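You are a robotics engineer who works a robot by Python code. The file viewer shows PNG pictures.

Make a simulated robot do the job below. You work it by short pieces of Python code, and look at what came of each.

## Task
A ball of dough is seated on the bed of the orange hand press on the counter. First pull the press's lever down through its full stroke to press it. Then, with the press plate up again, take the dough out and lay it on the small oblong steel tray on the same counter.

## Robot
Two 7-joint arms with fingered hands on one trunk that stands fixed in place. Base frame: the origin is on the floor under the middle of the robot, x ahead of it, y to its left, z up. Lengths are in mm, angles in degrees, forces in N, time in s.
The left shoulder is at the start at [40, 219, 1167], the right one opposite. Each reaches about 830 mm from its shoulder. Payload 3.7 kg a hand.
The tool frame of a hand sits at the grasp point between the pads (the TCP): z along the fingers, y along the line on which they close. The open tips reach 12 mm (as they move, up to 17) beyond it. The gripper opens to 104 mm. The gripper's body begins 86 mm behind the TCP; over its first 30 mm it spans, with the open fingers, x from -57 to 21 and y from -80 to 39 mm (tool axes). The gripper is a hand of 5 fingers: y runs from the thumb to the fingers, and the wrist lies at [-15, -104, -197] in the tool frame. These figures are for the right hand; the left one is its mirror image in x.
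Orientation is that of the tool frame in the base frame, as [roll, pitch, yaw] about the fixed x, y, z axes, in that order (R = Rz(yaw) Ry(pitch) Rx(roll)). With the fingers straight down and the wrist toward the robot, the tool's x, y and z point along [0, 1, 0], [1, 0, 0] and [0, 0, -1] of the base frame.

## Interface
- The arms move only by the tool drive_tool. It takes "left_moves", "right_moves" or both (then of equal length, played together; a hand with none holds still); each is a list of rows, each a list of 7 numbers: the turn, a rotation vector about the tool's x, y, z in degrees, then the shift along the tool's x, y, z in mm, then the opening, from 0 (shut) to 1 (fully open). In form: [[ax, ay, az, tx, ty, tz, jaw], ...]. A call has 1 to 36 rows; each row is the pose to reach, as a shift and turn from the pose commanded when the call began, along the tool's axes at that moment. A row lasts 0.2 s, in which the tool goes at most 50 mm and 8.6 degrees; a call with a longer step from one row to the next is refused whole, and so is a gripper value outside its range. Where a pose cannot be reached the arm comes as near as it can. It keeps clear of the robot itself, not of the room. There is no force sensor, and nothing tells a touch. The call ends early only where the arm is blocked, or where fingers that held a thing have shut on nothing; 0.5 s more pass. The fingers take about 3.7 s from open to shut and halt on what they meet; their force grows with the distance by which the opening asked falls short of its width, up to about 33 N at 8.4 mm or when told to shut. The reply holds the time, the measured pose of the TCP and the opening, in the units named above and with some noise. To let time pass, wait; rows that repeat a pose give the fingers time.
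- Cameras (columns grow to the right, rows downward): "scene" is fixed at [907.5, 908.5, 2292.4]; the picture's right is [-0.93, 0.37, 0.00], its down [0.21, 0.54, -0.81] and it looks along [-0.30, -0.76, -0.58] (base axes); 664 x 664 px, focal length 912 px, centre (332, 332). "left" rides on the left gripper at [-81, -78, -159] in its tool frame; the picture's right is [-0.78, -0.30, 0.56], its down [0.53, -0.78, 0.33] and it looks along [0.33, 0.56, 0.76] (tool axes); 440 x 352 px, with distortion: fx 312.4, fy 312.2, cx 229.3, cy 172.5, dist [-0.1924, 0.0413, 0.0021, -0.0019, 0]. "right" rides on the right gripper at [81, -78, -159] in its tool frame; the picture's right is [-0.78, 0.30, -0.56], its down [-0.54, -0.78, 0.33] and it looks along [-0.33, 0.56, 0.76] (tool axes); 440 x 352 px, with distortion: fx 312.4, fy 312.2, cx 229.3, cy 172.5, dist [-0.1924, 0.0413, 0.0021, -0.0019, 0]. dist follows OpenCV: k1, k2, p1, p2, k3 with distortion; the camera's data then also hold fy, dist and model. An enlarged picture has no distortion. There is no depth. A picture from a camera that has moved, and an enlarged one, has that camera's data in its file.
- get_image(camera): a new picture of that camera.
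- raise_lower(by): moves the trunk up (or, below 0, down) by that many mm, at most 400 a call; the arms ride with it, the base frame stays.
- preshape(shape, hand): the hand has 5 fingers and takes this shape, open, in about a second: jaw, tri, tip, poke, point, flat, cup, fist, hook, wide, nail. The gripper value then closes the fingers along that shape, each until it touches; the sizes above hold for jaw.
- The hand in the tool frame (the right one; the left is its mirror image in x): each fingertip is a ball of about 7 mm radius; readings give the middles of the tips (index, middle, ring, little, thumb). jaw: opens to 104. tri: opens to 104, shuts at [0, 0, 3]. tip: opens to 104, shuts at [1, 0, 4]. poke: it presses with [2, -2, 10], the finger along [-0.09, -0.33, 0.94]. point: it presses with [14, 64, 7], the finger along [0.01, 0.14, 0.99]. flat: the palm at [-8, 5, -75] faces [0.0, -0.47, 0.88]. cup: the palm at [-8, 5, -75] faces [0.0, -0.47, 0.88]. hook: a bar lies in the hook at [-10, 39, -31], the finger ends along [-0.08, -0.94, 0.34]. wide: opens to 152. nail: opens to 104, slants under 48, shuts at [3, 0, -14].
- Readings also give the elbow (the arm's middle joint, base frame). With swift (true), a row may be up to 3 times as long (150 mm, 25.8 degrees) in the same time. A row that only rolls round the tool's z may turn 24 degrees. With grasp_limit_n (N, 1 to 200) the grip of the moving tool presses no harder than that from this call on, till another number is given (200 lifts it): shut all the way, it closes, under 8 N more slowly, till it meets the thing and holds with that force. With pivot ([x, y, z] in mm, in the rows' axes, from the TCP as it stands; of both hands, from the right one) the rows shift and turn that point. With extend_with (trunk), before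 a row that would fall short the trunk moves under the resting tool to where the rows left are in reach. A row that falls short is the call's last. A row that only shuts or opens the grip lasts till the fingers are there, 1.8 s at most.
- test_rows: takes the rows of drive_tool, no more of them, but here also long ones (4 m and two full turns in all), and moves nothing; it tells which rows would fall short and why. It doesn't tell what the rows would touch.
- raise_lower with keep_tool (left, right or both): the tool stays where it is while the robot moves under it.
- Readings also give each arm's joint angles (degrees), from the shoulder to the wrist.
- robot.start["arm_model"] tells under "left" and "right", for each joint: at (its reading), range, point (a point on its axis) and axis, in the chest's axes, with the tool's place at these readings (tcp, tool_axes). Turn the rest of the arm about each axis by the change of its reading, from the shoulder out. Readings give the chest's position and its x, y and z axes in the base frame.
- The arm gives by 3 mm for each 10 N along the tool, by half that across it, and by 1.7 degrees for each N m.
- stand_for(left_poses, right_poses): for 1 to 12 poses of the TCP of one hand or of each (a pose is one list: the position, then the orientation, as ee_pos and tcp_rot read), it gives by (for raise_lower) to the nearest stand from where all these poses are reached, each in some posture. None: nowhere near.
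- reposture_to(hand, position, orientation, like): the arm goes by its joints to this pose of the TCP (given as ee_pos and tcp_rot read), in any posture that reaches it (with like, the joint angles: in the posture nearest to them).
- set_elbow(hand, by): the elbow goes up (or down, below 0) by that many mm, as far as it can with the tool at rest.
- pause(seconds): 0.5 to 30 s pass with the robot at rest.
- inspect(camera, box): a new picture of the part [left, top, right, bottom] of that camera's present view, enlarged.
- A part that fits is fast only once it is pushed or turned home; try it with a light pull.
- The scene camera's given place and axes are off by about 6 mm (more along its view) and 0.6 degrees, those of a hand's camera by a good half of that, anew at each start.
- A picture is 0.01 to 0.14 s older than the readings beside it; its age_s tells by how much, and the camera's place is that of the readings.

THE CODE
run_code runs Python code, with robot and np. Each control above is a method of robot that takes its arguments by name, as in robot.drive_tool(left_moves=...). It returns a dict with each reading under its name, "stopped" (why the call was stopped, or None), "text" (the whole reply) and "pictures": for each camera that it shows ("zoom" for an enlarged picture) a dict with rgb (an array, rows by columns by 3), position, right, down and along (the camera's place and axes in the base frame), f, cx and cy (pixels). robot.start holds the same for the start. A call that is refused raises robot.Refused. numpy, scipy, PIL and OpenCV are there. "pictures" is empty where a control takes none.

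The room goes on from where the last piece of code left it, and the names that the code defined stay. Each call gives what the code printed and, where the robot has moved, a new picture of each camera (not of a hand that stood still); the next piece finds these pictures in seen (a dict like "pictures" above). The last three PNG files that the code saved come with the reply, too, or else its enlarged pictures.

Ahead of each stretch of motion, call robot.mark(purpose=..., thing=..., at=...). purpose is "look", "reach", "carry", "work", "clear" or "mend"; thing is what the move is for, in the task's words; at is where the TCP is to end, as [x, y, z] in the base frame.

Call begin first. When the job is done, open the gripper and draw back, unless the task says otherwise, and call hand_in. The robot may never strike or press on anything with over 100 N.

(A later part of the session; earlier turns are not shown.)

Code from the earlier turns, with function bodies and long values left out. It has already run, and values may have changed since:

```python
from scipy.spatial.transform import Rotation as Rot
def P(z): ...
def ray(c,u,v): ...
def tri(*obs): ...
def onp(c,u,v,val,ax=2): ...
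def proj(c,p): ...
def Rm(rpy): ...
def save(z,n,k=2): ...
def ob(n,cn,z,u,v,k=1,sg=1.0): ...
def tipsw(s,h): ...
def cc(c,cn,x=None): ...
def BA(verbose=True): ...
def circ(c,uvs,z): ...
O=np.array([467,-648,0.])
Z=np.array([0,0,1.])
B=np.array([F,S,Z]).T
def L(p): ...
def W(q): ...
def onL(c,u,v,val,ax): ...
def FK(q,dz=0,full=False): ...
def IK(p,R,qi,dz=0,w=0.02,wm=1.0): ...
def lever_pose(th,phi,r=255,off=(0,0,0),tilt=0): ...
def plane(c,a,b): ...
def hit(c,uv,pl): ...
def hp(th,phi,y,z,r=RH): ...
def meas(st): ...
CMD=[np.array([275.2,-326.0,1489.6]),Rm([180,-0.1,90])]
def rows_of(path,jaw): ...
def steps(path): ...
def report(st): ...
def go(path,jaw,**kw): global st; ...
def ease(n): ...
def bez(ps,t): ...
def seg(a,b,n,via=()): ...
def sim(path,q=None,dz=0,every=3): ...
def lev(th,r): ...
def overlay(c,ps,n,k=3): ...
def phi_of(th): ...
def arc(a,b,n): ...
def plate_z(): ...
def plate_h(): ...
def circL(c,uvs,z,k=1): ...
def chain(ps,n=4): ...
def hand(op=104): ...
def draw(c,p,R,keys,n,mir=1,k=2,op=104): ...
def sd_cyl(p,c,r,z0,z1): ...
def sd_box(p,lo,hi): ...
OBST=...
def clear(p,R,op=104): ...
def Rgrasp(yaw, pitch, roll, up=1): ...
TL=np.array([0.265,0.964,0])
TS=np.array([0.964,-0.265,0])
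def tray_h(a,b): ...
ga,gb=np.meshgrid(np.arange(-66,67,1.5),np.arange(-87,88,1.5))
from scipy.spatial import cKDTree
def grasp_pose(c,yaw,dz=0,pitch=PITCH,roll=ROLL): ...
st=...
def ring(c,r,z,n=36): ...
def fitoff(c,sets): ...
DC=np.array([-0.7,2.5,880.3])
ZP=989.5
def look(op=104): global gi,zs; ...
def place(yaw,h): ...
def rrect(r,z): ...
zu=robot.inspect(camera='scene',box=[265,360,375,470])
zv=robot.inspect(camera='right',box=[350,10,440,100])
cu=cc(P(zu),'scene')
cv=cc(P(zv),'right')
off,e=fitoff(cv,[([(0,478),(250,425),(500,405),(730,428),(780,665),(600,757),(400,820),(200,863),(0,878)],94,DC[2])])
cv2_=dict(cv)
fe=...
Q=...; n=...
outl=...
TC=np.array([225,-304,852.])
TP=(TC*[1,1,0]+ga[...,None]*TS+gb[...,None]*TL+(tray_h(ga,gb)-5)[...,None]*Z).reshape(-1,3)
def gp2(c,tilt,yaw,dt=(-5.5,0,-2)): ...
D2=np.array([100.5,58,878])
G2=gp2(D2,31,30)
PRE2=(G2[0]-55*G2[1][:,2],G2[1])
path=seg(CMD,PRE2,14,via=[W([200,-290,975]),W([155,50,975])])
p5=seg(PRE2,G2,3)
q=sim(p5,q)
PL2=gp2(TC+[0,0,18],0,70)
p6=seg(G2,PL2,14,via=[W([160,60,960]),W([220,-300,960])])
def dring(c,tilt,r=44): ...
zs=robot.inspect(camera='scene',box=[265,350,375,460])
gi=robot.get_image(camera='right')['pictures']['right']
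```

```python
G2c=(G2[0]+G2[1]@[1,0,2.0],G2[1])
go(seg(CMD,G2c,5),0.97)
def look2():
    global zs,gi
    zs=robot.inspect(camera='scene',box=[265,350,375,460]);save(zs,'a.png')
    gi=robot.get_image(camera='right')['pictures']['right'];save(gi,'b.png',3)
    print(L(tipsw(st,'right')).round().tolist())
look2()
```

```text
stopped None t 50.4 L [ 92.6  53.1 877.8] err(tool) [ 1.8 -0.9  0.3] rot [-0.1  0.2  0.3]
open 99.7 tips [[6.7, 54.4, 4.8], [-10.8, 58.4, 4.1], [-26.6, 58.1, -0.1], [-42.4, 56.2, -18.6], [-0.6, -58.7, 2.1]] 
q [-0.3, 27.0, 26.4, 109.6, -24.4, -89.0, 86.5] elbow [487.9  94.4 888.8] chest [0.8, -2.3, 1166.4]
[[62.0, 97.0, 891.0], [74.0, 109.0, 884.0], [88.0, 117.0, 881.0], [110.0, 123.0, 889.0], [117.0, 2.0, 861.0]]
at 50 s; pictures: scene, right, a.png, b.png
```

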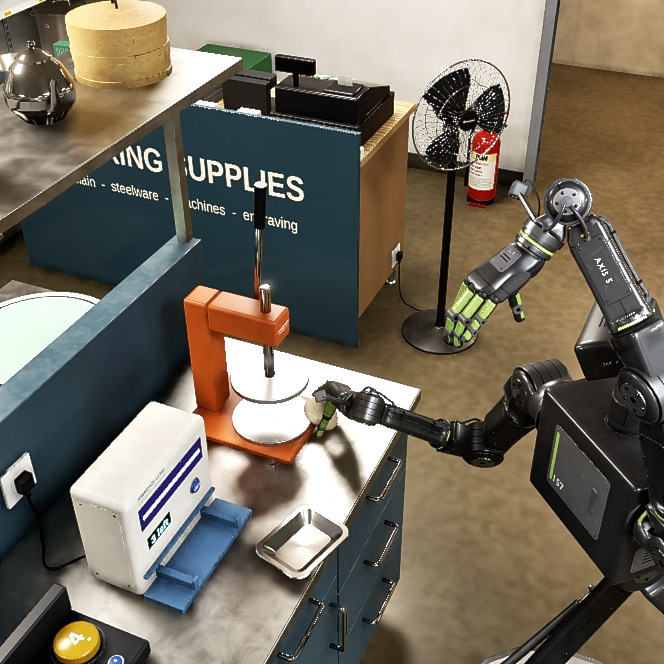

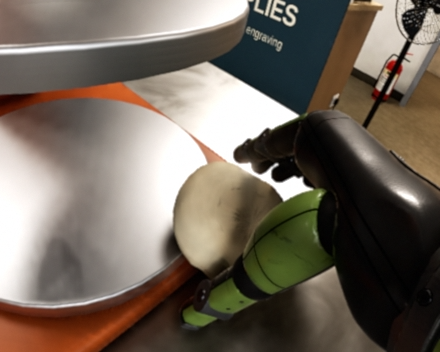

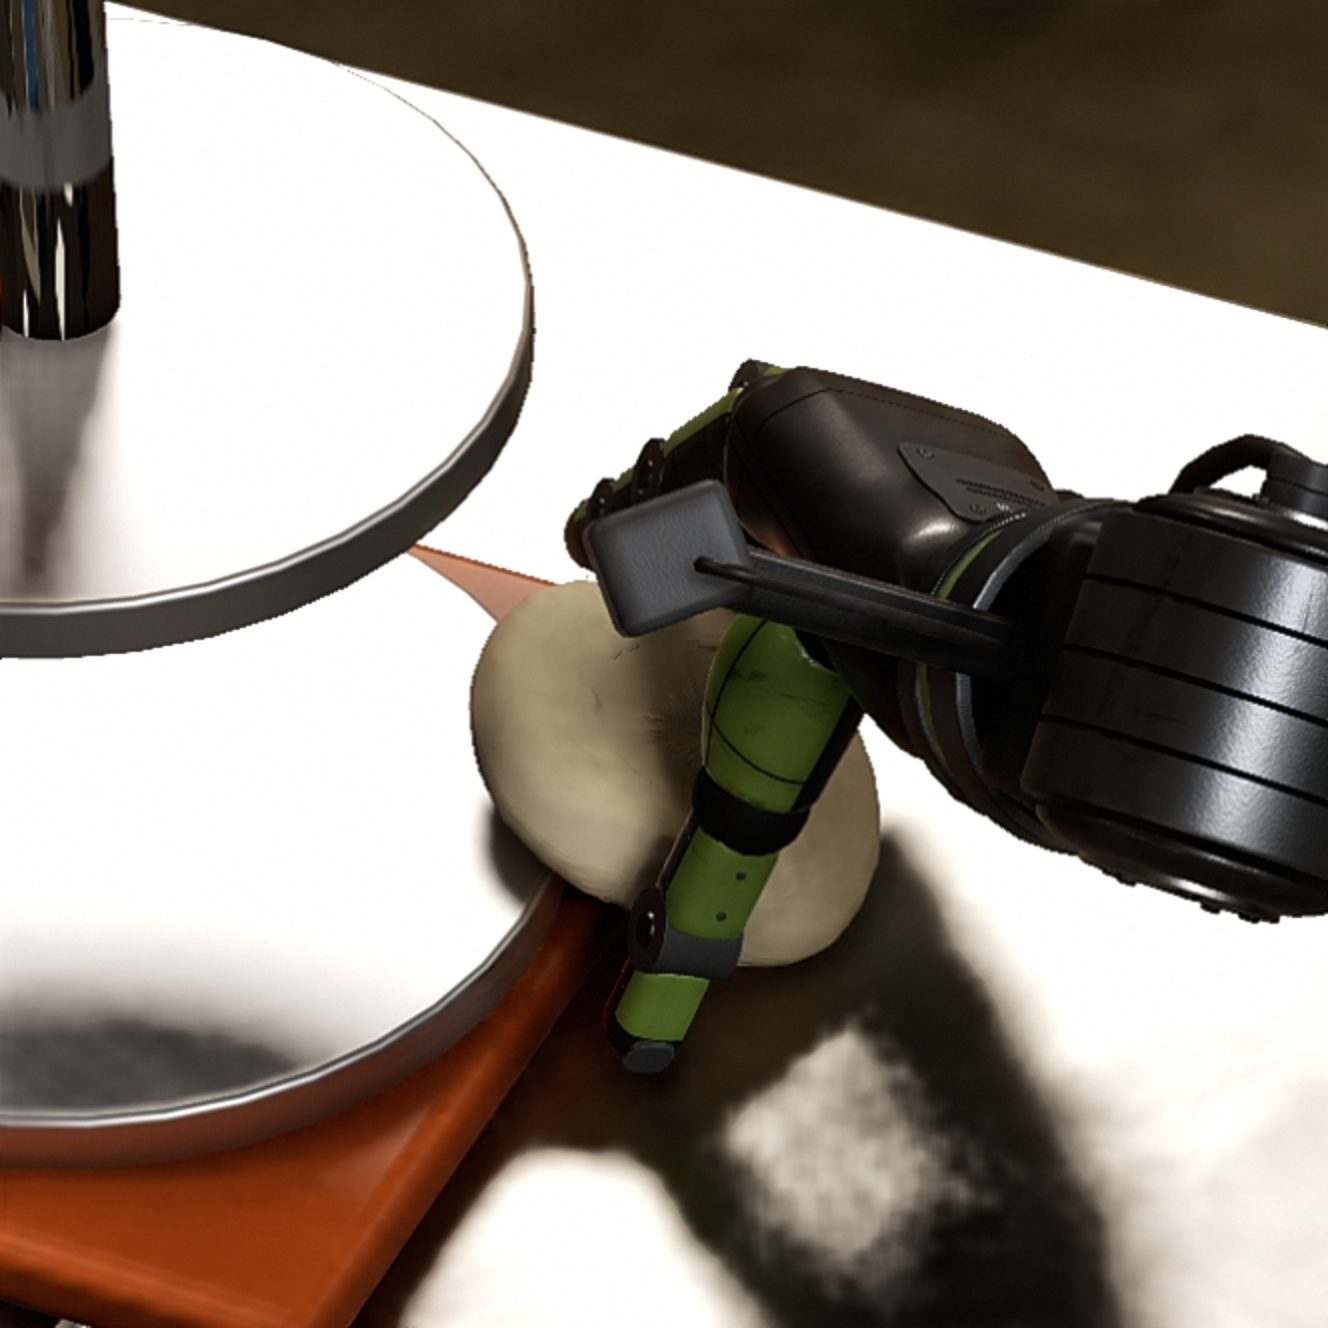

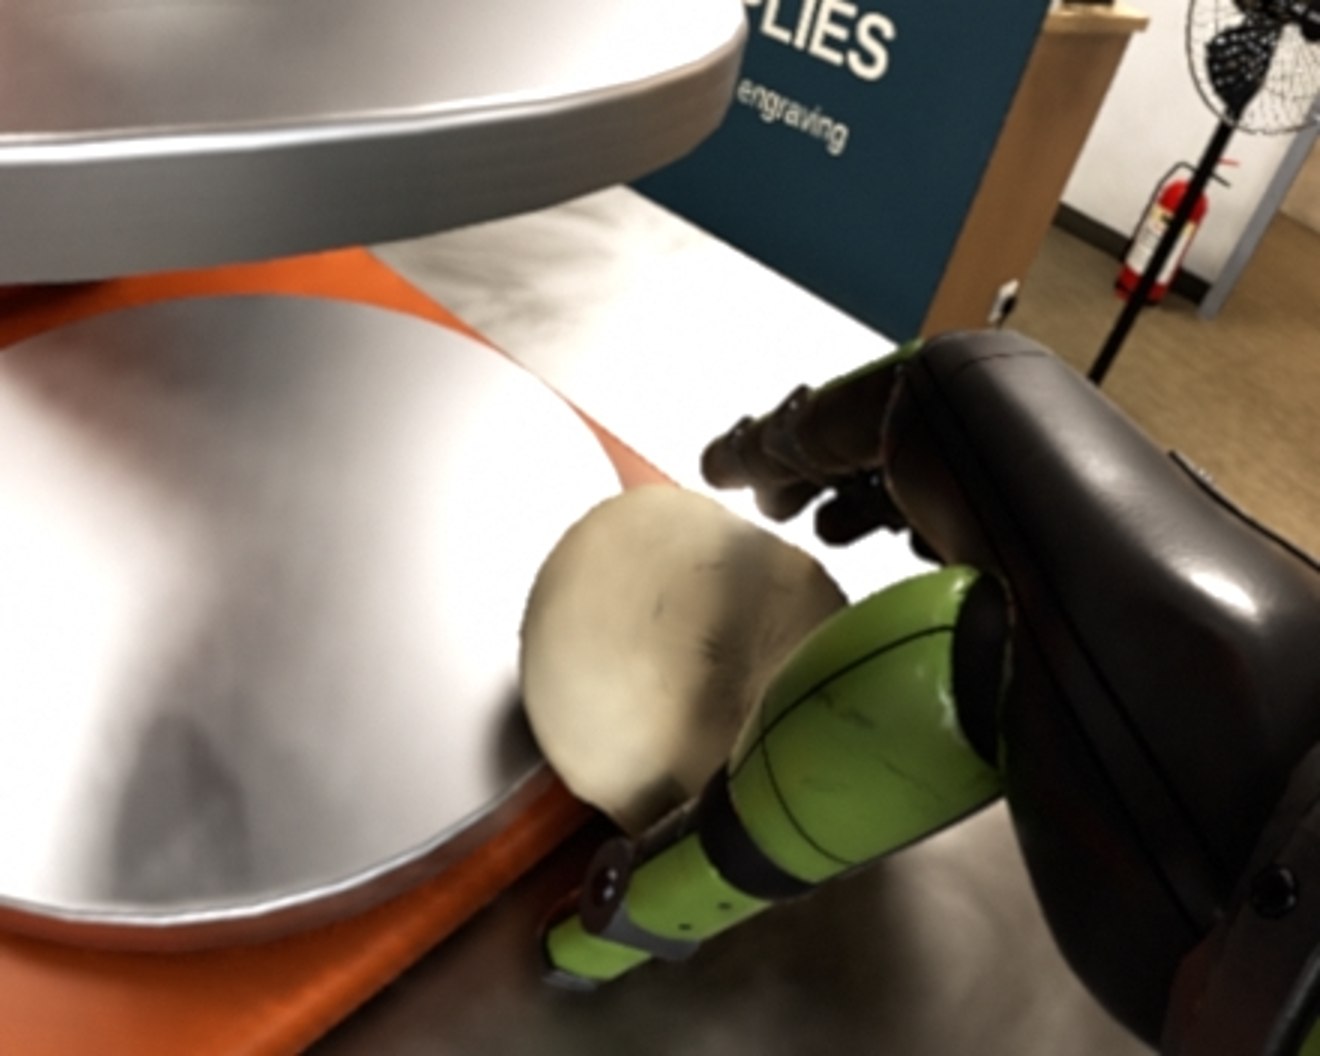

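```python
g3=(CMD[0]+W([2,1.5,0])-O,CMD[1])
go([g3,g3],[0.88,0.35],grasp_limit_n=7);look2()
```

```text
stopped None t 52.3 L [ 96.2  55.  880.4] err(tool) [ 1.5 -0.6 -2.8] rot [-0.1  0.3  0.2]
open 40.2 tips [[6.9, 23.4, 3.1], [-11.1, 24.3, 3.5], [-28.5, 20.6, 0.9], [-43.1, 22.0, -12.3], [0.6, -30.6, 3.8]] 
q [-0.8, 26.9, 26.7, 110.1, -24.4, -89.0, 86.3] elbow [488.1  98.5 890. ] chest [0.5, -2.2, 1166.4]
[[79.0, 72.0, 887.0], [92.0, 82.0, 879.0], [108.0, 87.0, 872.0], [125.0, 96.0, 877.0], [107.0, 28.0, 870.0]]
at 53 s; pictures: scene, right, a.png, b.png
```

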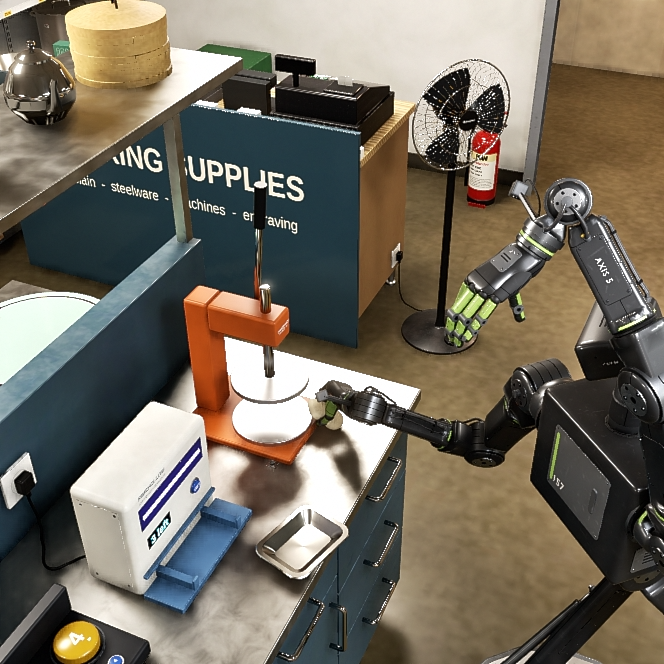

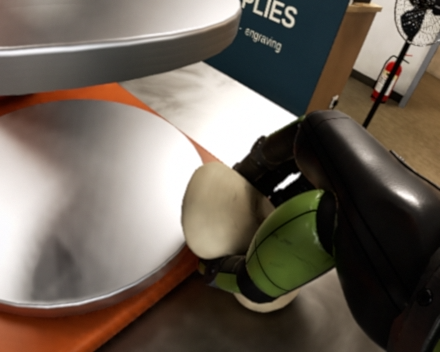

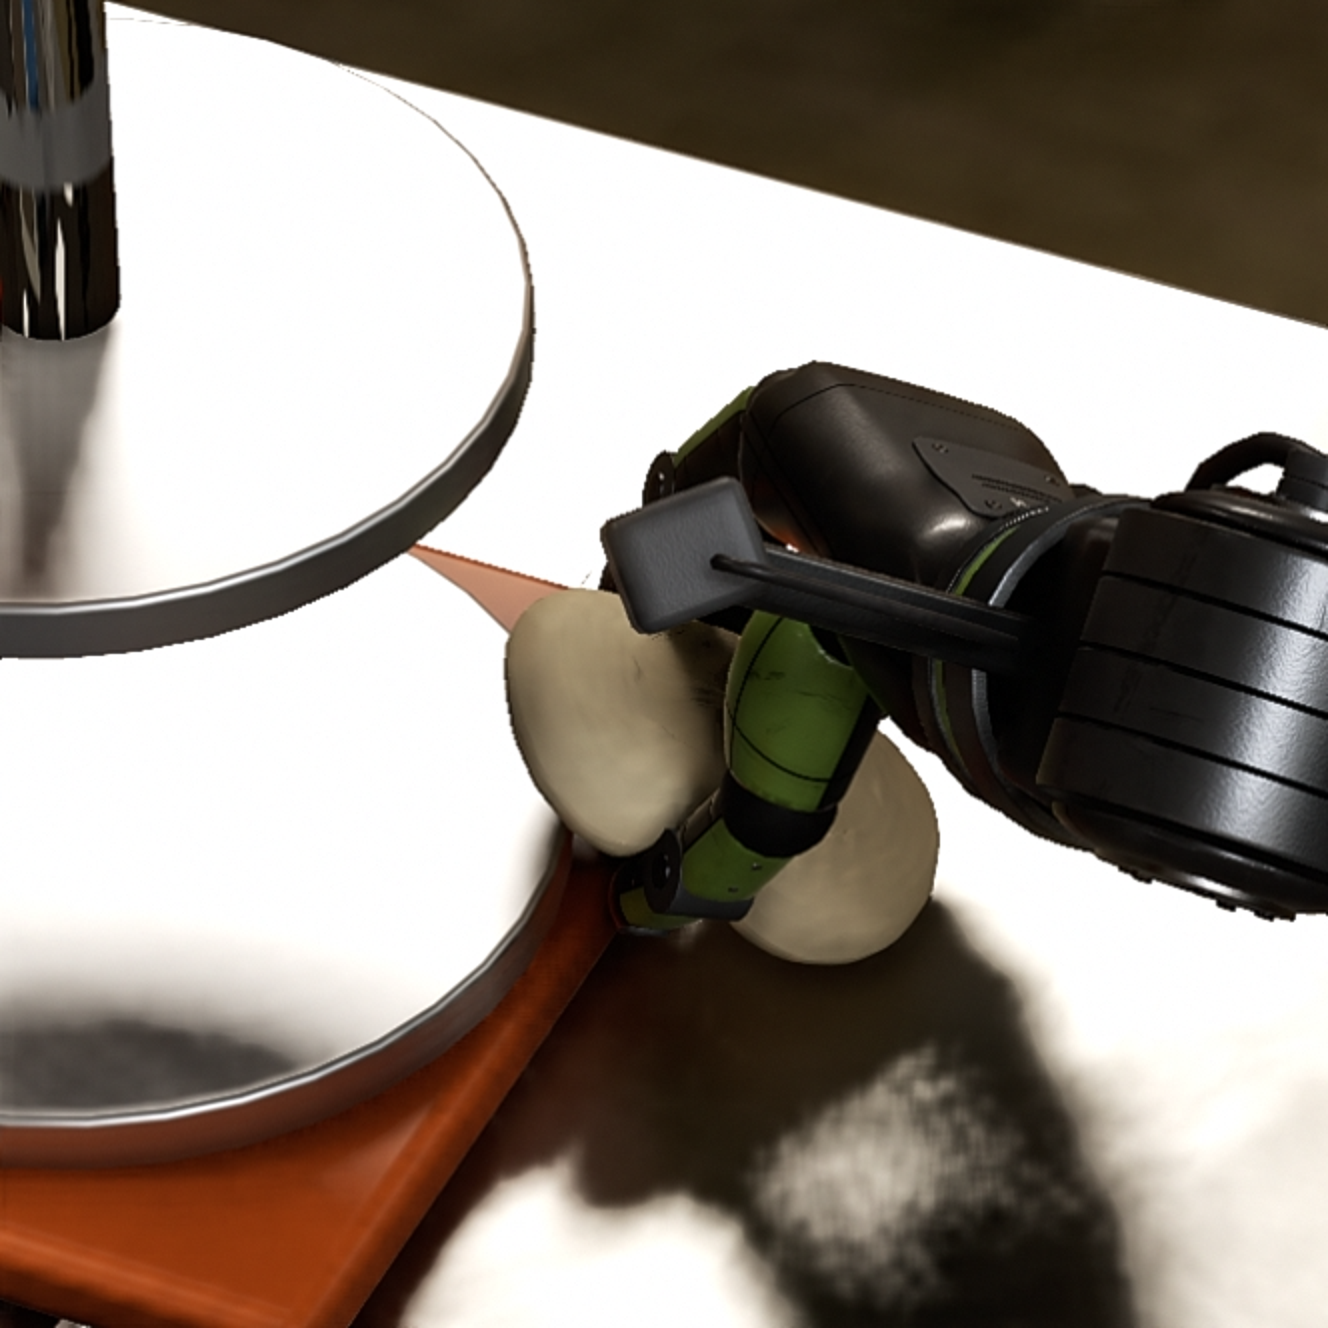

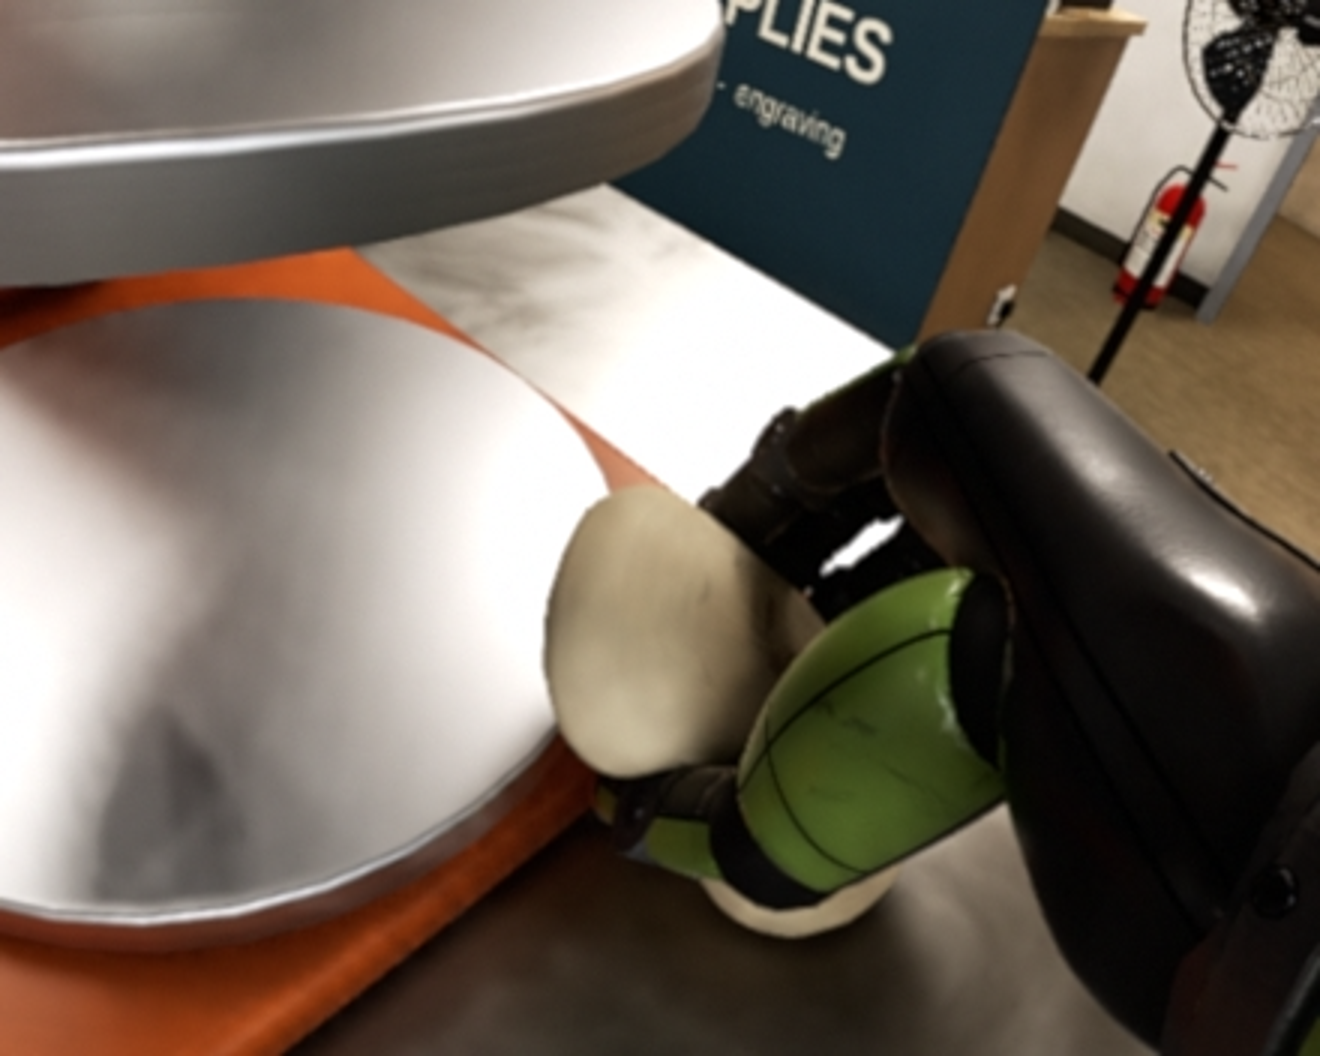

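```python
TC=np.array([226,-304,852.])
PL2=gp2(TC+[-1,0,19],0,72,dt=(-9,-2,0))
path=seg(CMD,PL2,18,via=[W([125,55,940]),W([170,-50,905]),W([215,-310,905]),W([222,-311,925])])
print(steps(path),[L(p).round().tolist() for p,R in path])
robot.mark(purpose='carry',thing='the dough',at=PL2[0].round().tolist())
go(path,0.35,grasp_limit_n=5)
def look3():
    global zs,gi
    zs=robot.inspect(camera='scene',box=[245,480,360,595]);save(zs,'a.png')
    gi=robot.get_image(camera='right')['pictures']['right'];overlay(cc(gi,'right'),rrect(0,0)+rrect(30,22),'b.png')
    t=L(tipsw(st,'right'))-TC;print(np.c_[t@TS,t@TL,t[:,2]].round().tolist())
look3()
```

```text
(np.float64(45.311369288826135), np.float64(3.58709057030852)) [[101.0, 55.0, 887.0], [107.0, 50.0, 896.0], [115.0, 40.0, 903.0], [125.0, 23.0, 909.0], [136.0, -2.0, 912.0], [148.0, -35.0, 913.0], [161.0, -74.0, 913.0], [173.0, -117.0, 913.0], [184.0, -160.0, 912.0], [195.0, -202.0, 911.0], [203.0, -238.0, 909.0], [210.0, -266.0, 907.0], [215.0, -287.0, 904.0], [218.0, -300.0, 900.0], [220.0, -308.0, 894.0], [220.0, -311.0, 887.0], [220.0, -312.0, 879.0], [220.0, -312.0, 871.0]]
stopped None t 56.9 L [ 220.  -313.5  871.3] err(tool) [ 1.6 -0.2 -0.3] rot [-0.2 -0.   0.1]
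open 32.2 tips [[6.3, 19.8, 3.9], [-10.5, 16.8, 4.3], [-27.6, 14.1, 1.1], [-42.1, 15.3, -12.0], [0.6, -30.6, 3.8]] 
q [33.2, 3.6, -10.3, 94.3, -28.3, -110.8, 57.1] elbow [ 460.6 -119.8  912.1] chest [1.5, -1.8, 1166.1]
[[-23.0, -16.0, 15.0], [-20.0, 1.0, 15.0], [-16.0, 17.0, 18.0], [-16.0, 32.0, 31.0], [27.0, -13.0, 15.0]]
at 57 s; pictures: scene, right, a.png, b.png
```

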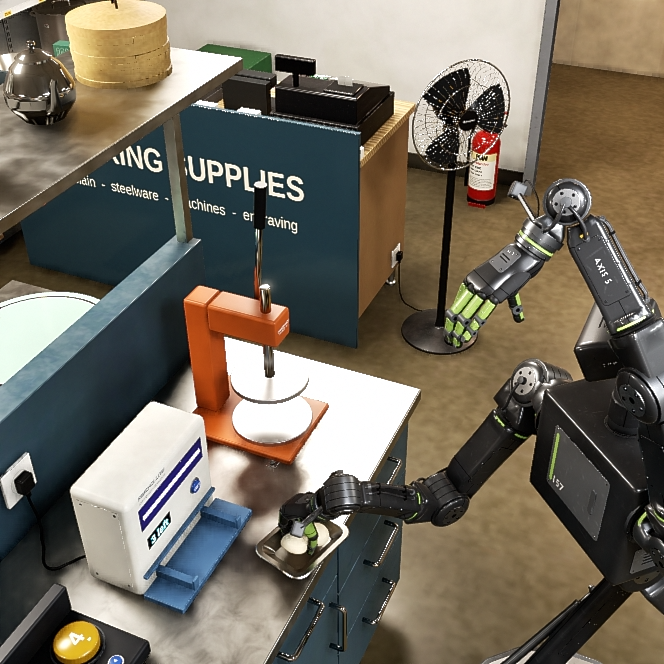

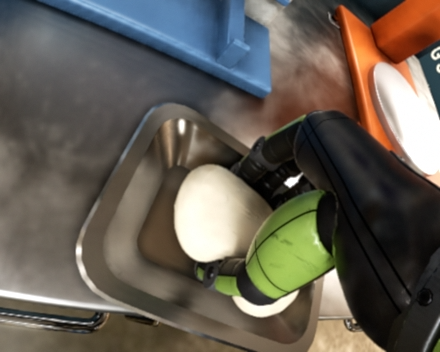

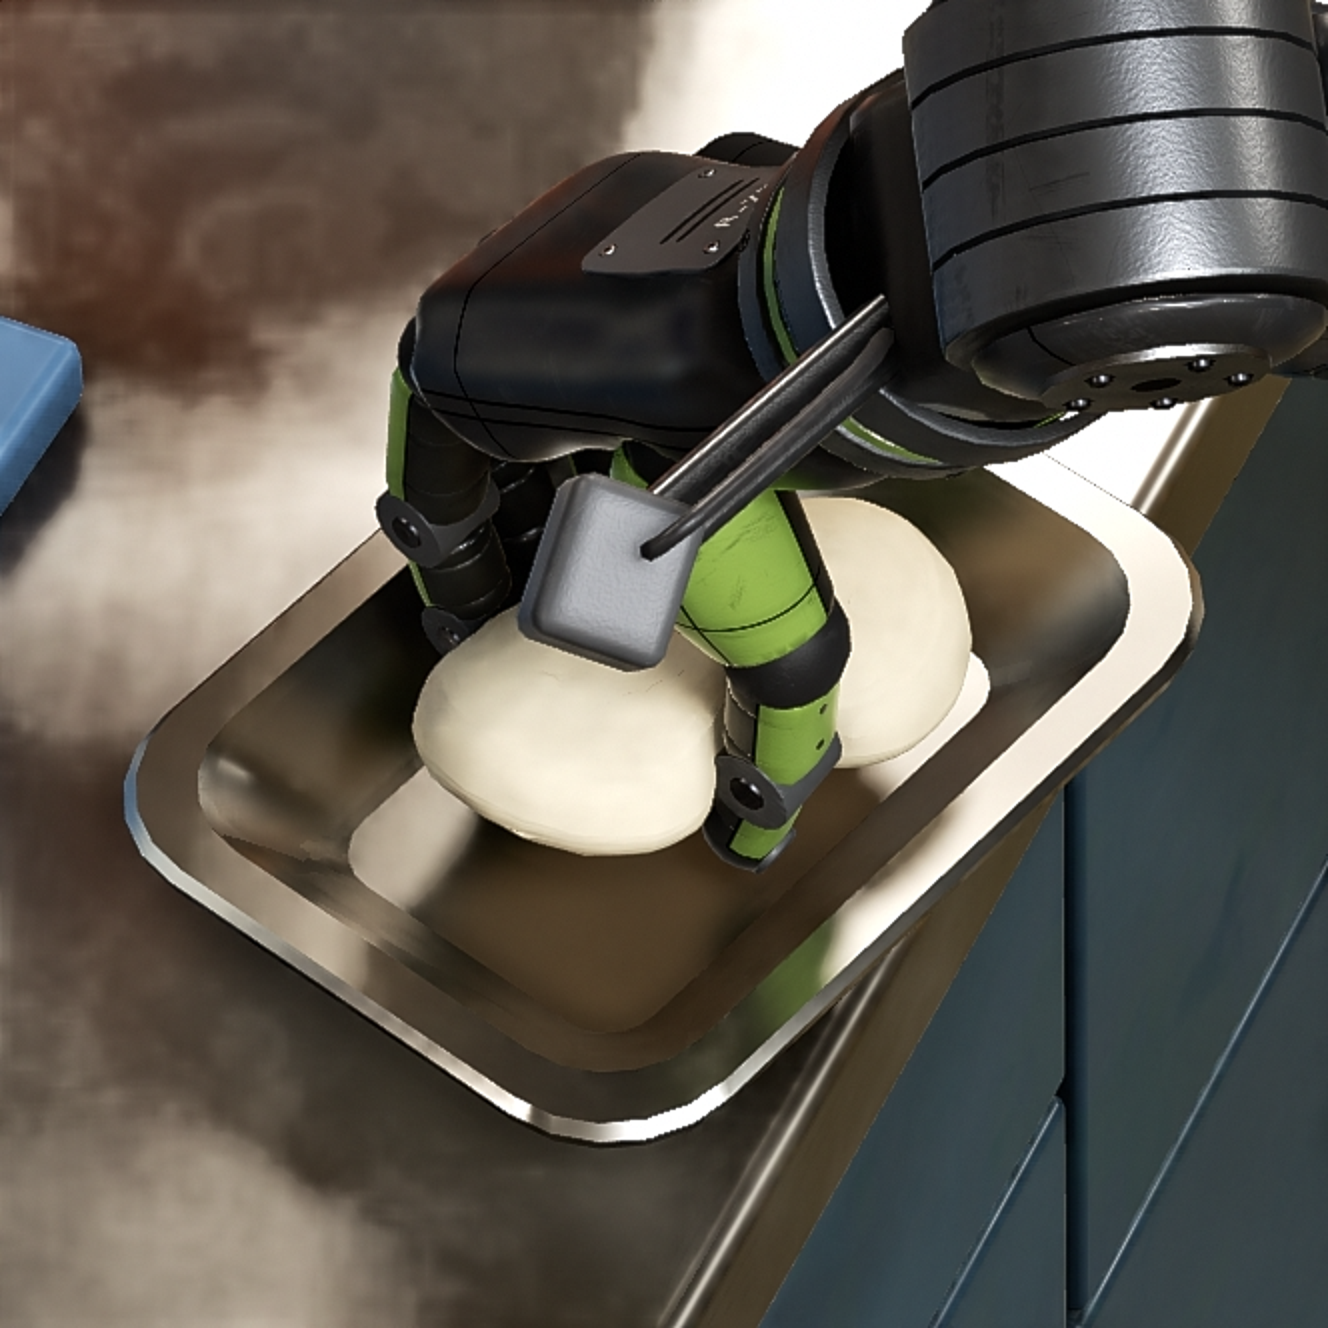

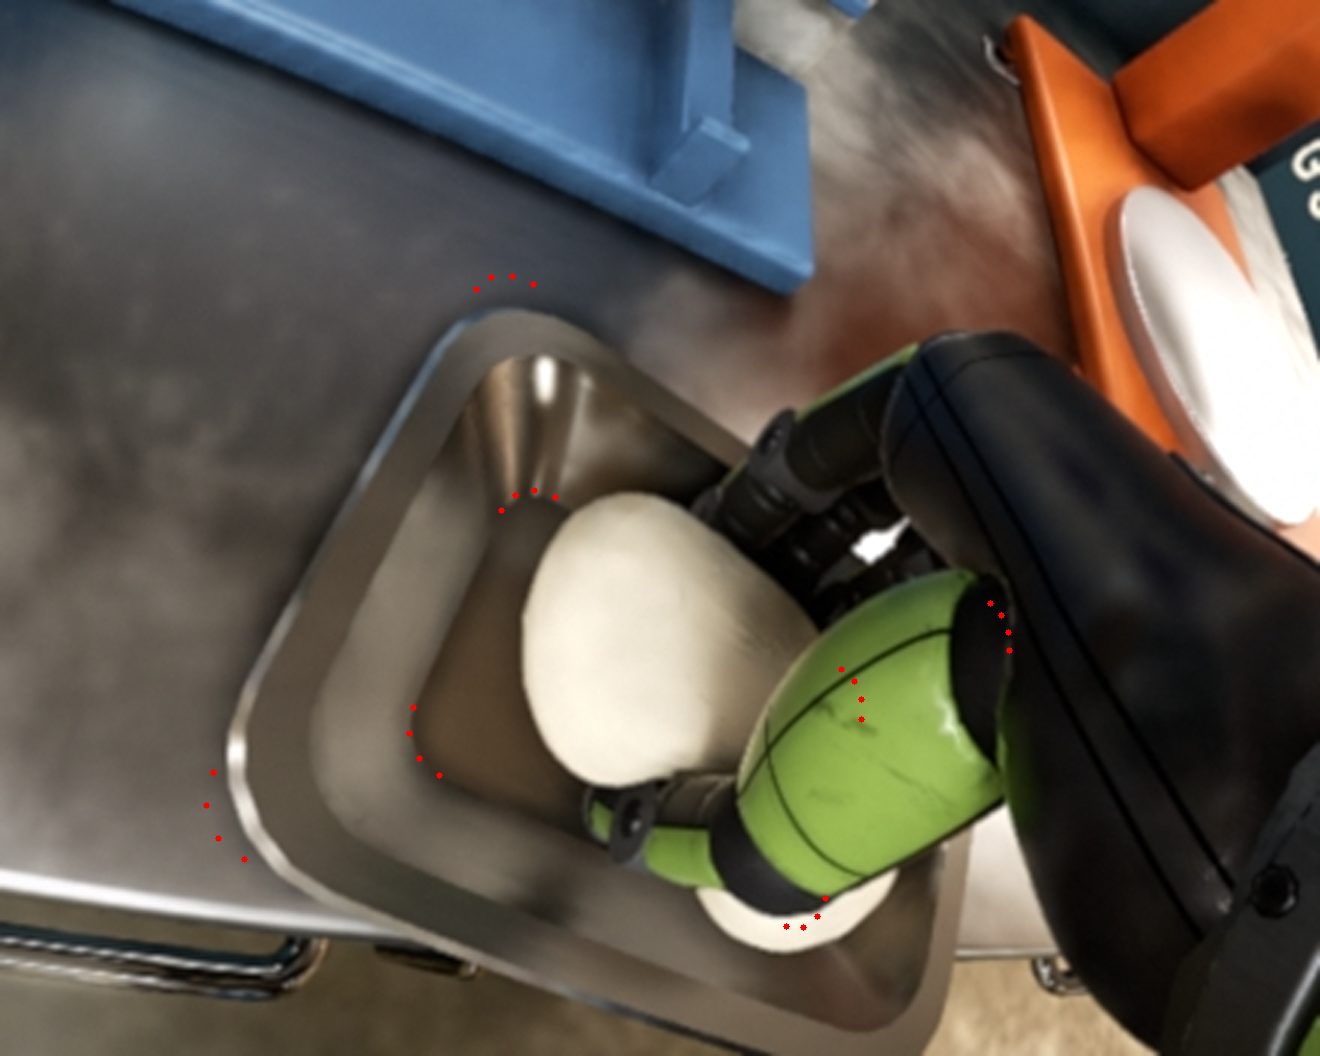

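```python
p0,R0=CMD[0].copy(),CMD[1].copy();ta=B@TS
seq=[(0.5,-4.5,.35),(1.5,-4.5,.42),(2.5,-3.5,.48),(3,0,.54),(3,3.5,.60),(3,7,.65),(3,11,.70),(3,15,.76),(3,18,.82),(3,21,.88)]
path=[(p0+a*ta+[0,0,h],R0) for a,h,j in seq]
robot.mark(purpose='clear',thing='the dough',at=path[-1][0].round().tolist())
go(path,[j for a,h,j in seq]);look3()
```

```text
stopped None t 59.5 L [ 221.8 -314.   891.9] err(tool) [1.7 1.  0.1] rot [-0.2 -0.   0.1]
open 92.4 tips [[6.2, 52.9, 4.6], [-11.6, 52.6, 3.0], [-27.3, 53.2, -0.1], [-42.9, 51.7, -15.7], [0.9, -54.9, 3.1]] 
q [35.2, 3.3, -10.4, 95.6, -28.8, -113.8, 55.3] elbow [ 455.7 -132.3  921.1] chest [1.3, -1.7, 1166.1]
[[-55.0, -14.0, 35.0], [-53.0, 3.0, 37.0], [-53.0, 19.0, 40.0], [-51.0, 35.0, 56.0], [53.0, -14.0, 37.0]]
at 60 s; pictures: scene, right, a.png, b.png
```

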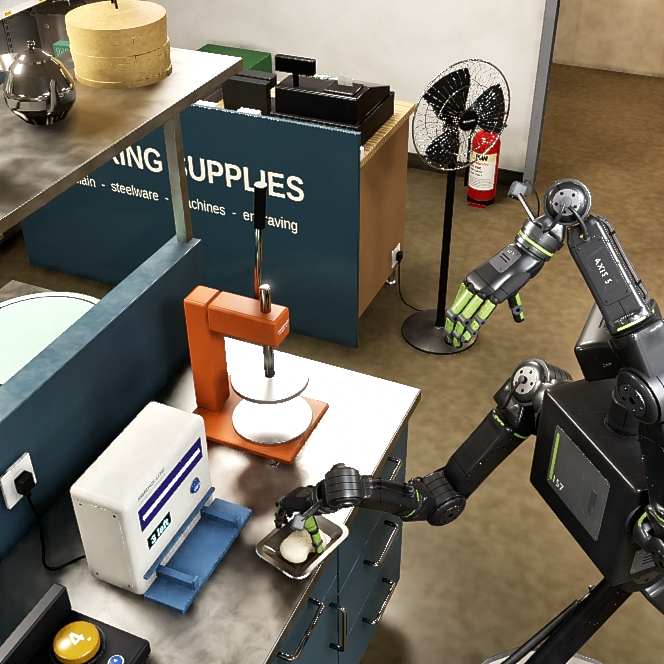

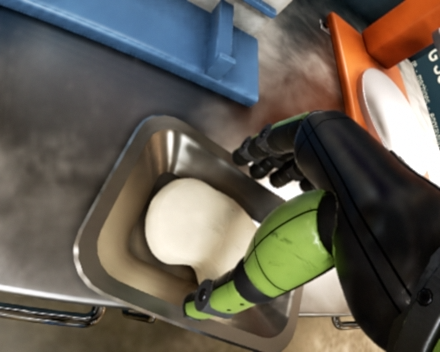

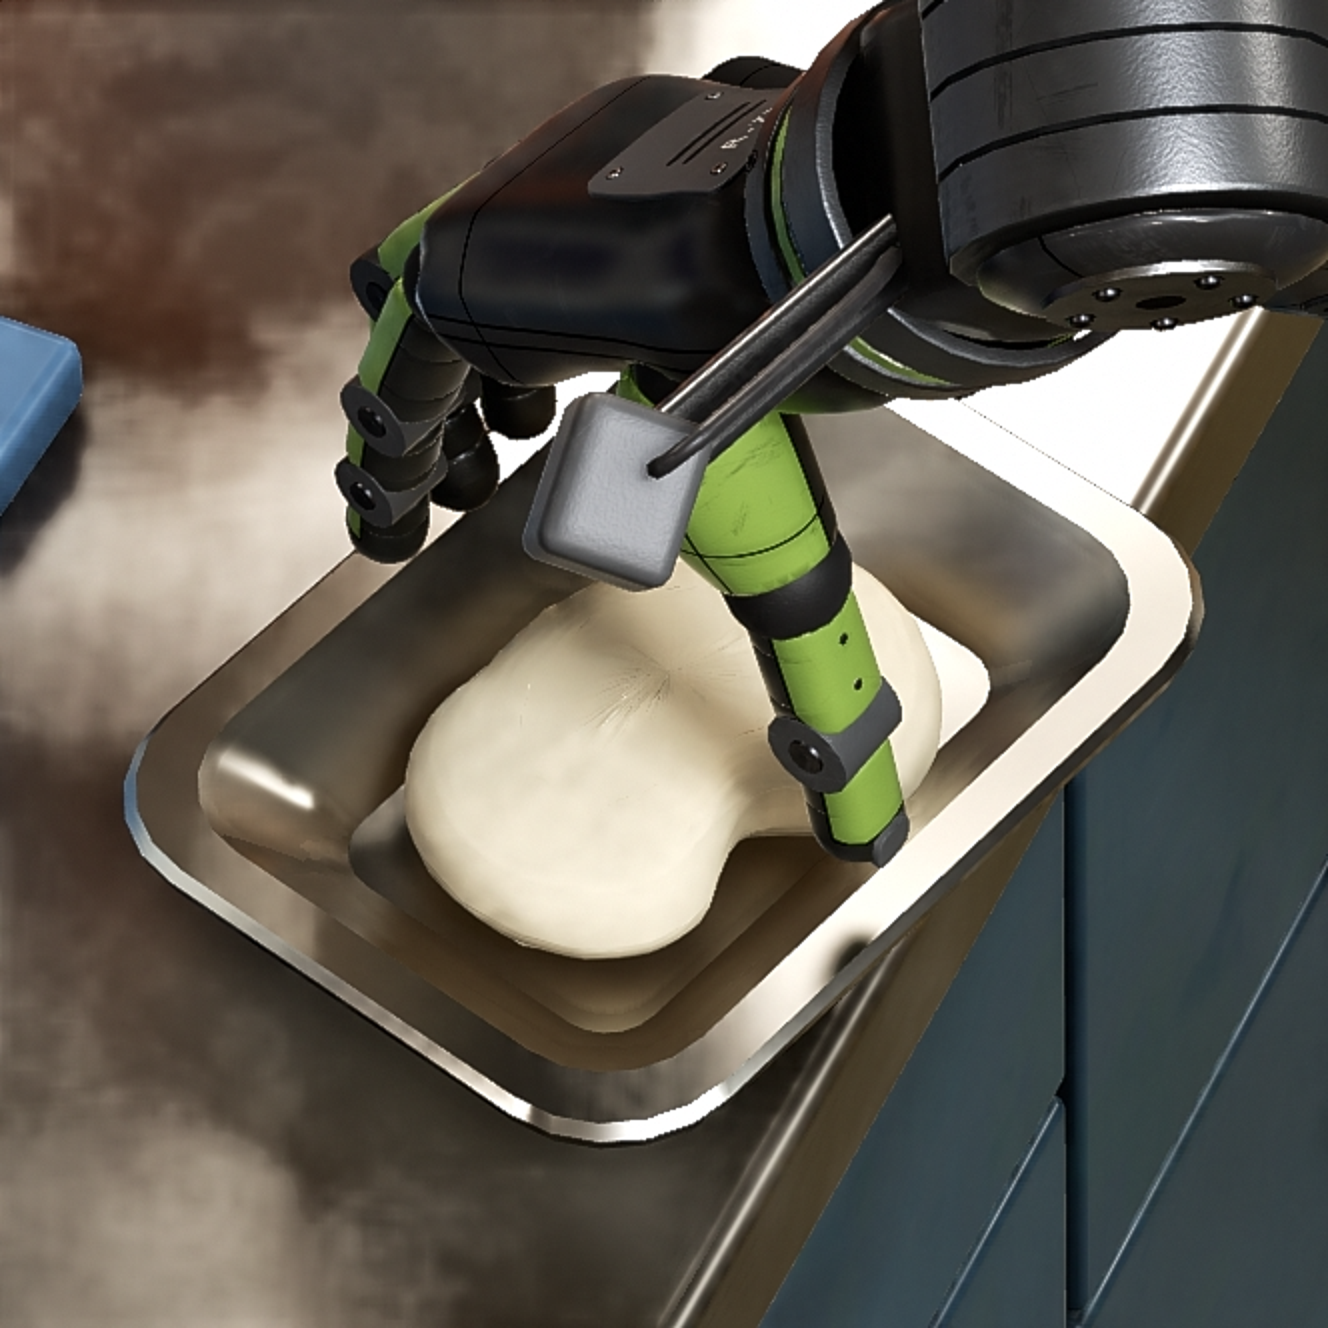

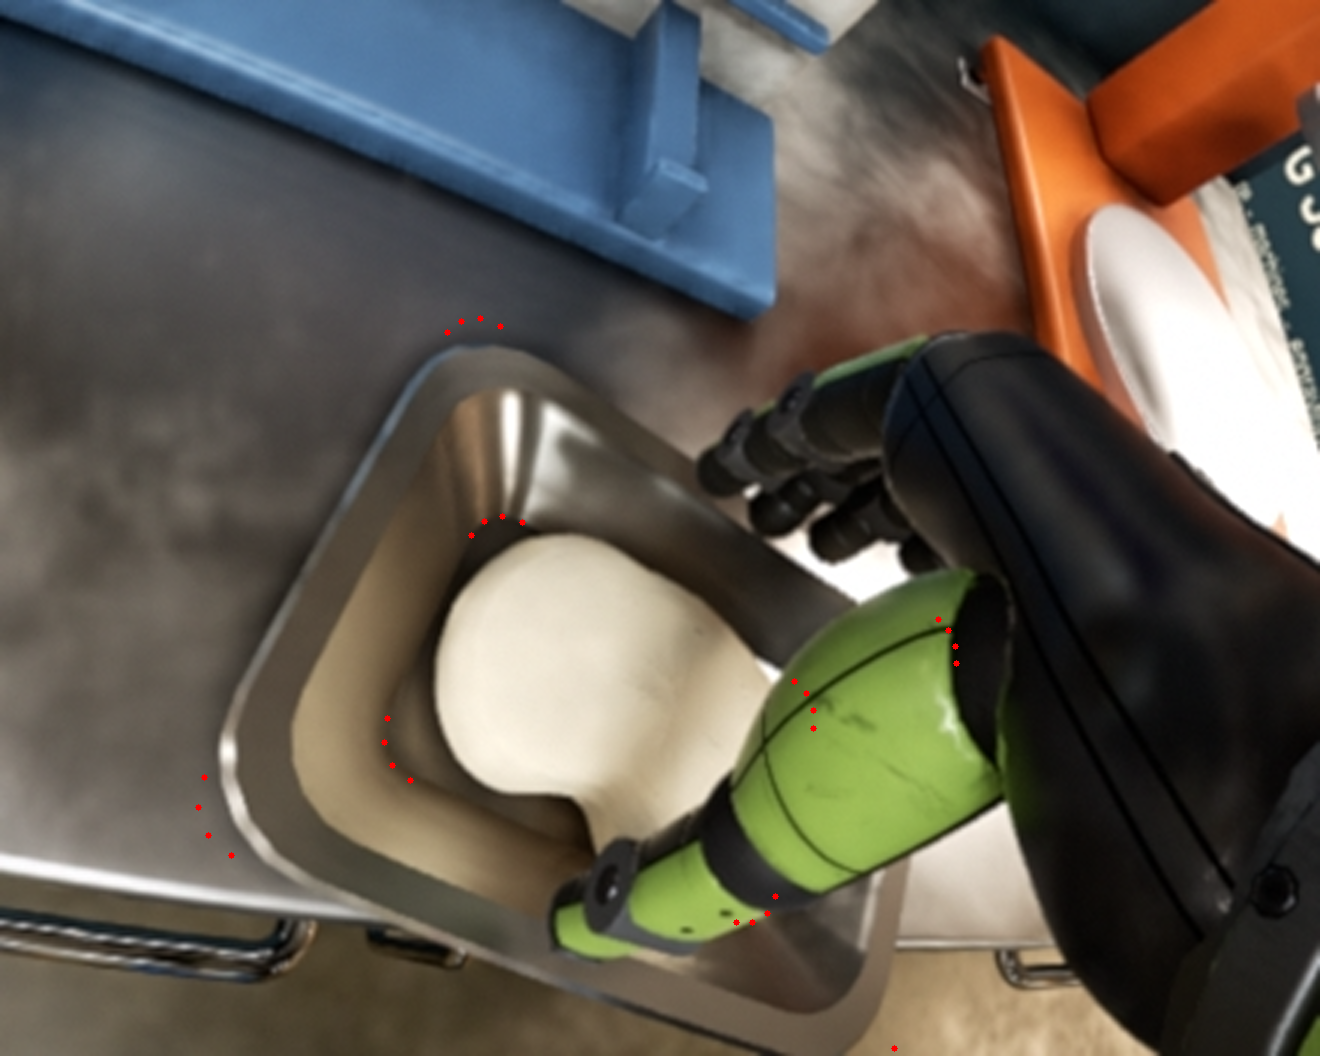

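```python
END=(W([215,-270,1060]),CMD[1]@Rot.from_rotvec([-32,0,0],degrees=True).as_matrix())
path=seg(CMD,END,8,via=[W([222,-314,990])]);print(steps(path));sim(path)
tx=robot.test_rows(right_moves=rows_of(path,1))['text'];print(tx)
if tx.startswith('every row'):
    robot.mark(purpose='clear',thing='the dough',at=END[0].round().tolist())
    go(path,1)
print(plate_h())
za_=robot.inspect(camera='scene',box=[245,485,360,600]);zb_=robot.inspect(camera='scene',box=[160,170,360,480])
```

```text
(np.float64(27.17817569442278), np.float64(4.937499999999998))
0 [  35.8    3.3  -11.1   96.9  -31.2 -114.2   53.9] 0.0 tcp [ 223. -313.  908.] elb,wr [[454.0, -133.0, 922.0], [336.0, -333.0, 1100.0]]
3 [  38.7    1.4  -14.4  103.3  -45.8 -115.    45.2] 0.0 tcp [ 221. -303.  983.] elb,wr [[454.0, -150.0, 932.0], [372.0, -336.0, 1144.0]]
6 [  39.6    1.9  -16.7  110.3  -57.2 -111.6   36.5] 0.0 tcp [ 216. -277. 1048.] elb,wr [[450.0, -151.0, 935.0], [399.0, -321.0, 1169.0]]
7 [  39.3    1.7  -16.5  111.9  -59.5 -109.8   34.5] 0.0 tcp [ 215. -270. 1060.] elb,wr [[452.0, -150.0, 934.0], [403.0, -315.0, 1172.0]]
every row is in reach
right fingertips at the last pose, as now bent (base frame): [[534.0, -343.0, 1086.0], [519.0, -350.0, 1085.0], [504.0, -356.0, 1089.0], [485.0, -355.0, 1102.0], [488.0, -264.0, 1030.0]]
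stopped None t 61.6 L [ 215.7 -271.2 1061. ] err(tool) [ 1.  -0.3 -1.4] rot [-0. -0.  0.]
open 96.6 tips [[6.2, 59.1, 2.9], [-11.0, 58.9, 4.5], [-28.1, 58.7, 0.4], [-42.0, 54.1, -18.0], [-0.5, -58.8, 2.5]] 
q [41.2, 5.8, -20.5, 112.0, -55.9, -114.5, 37.0] elbow [ 431.3 -138.1  941.3] chest [1.2, -1.7, 1166.1]
1007.599999999884
at 62 s; pictures: scene, right, 127_zoom.png, 128_zoom.png, 129_zoom.png
```

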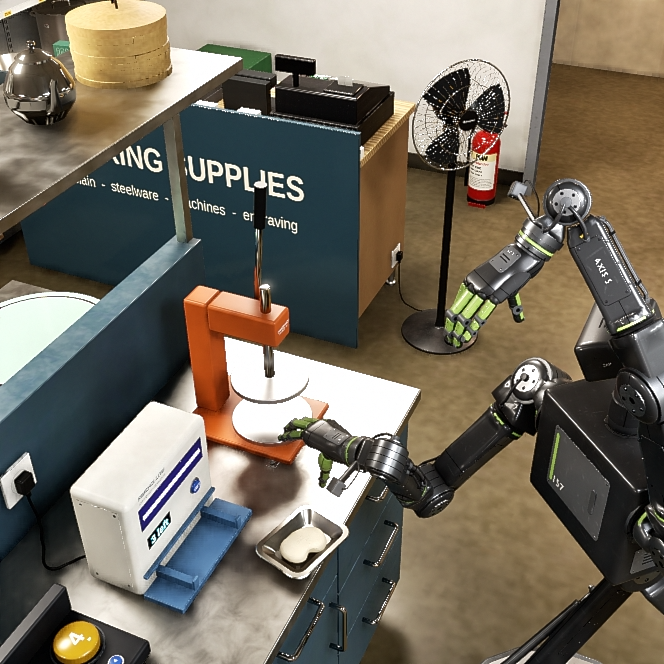

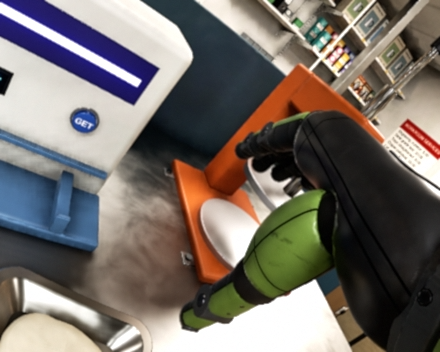

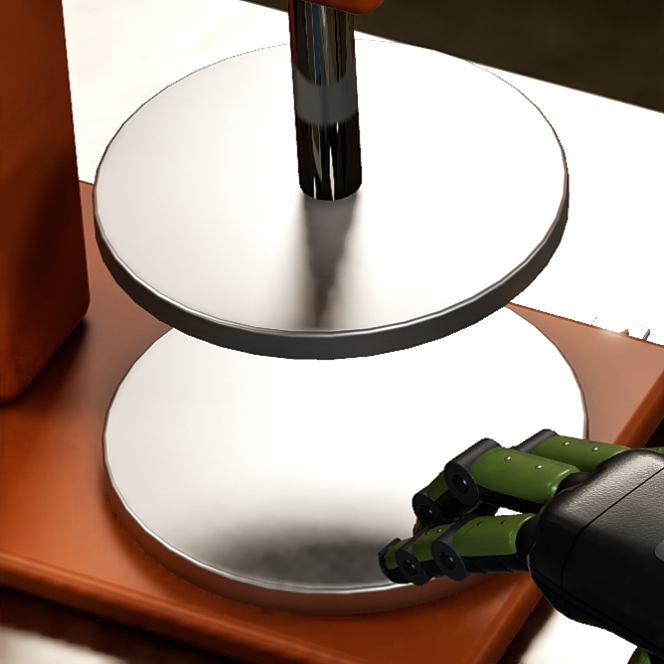

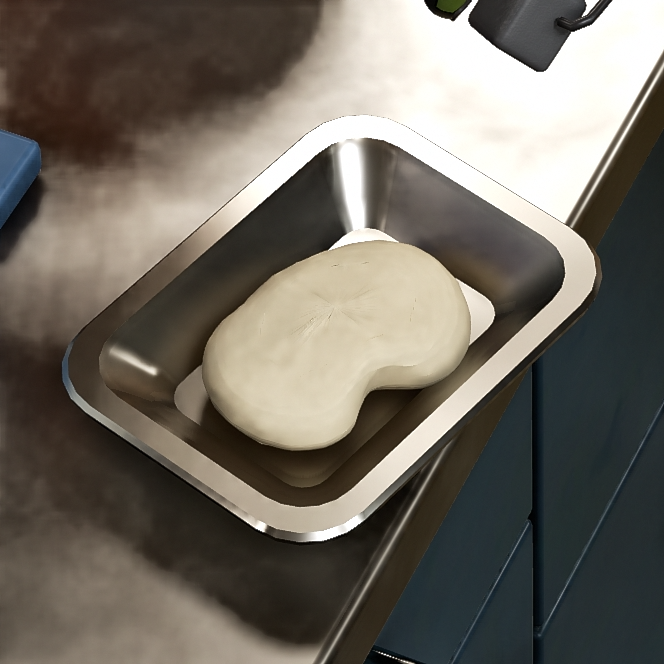

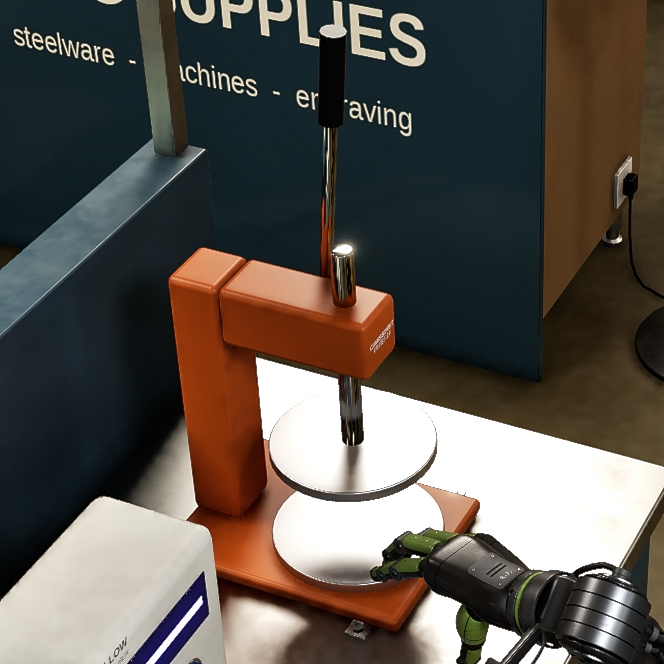

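Request:
hand_in()

```text
Handed in.
```

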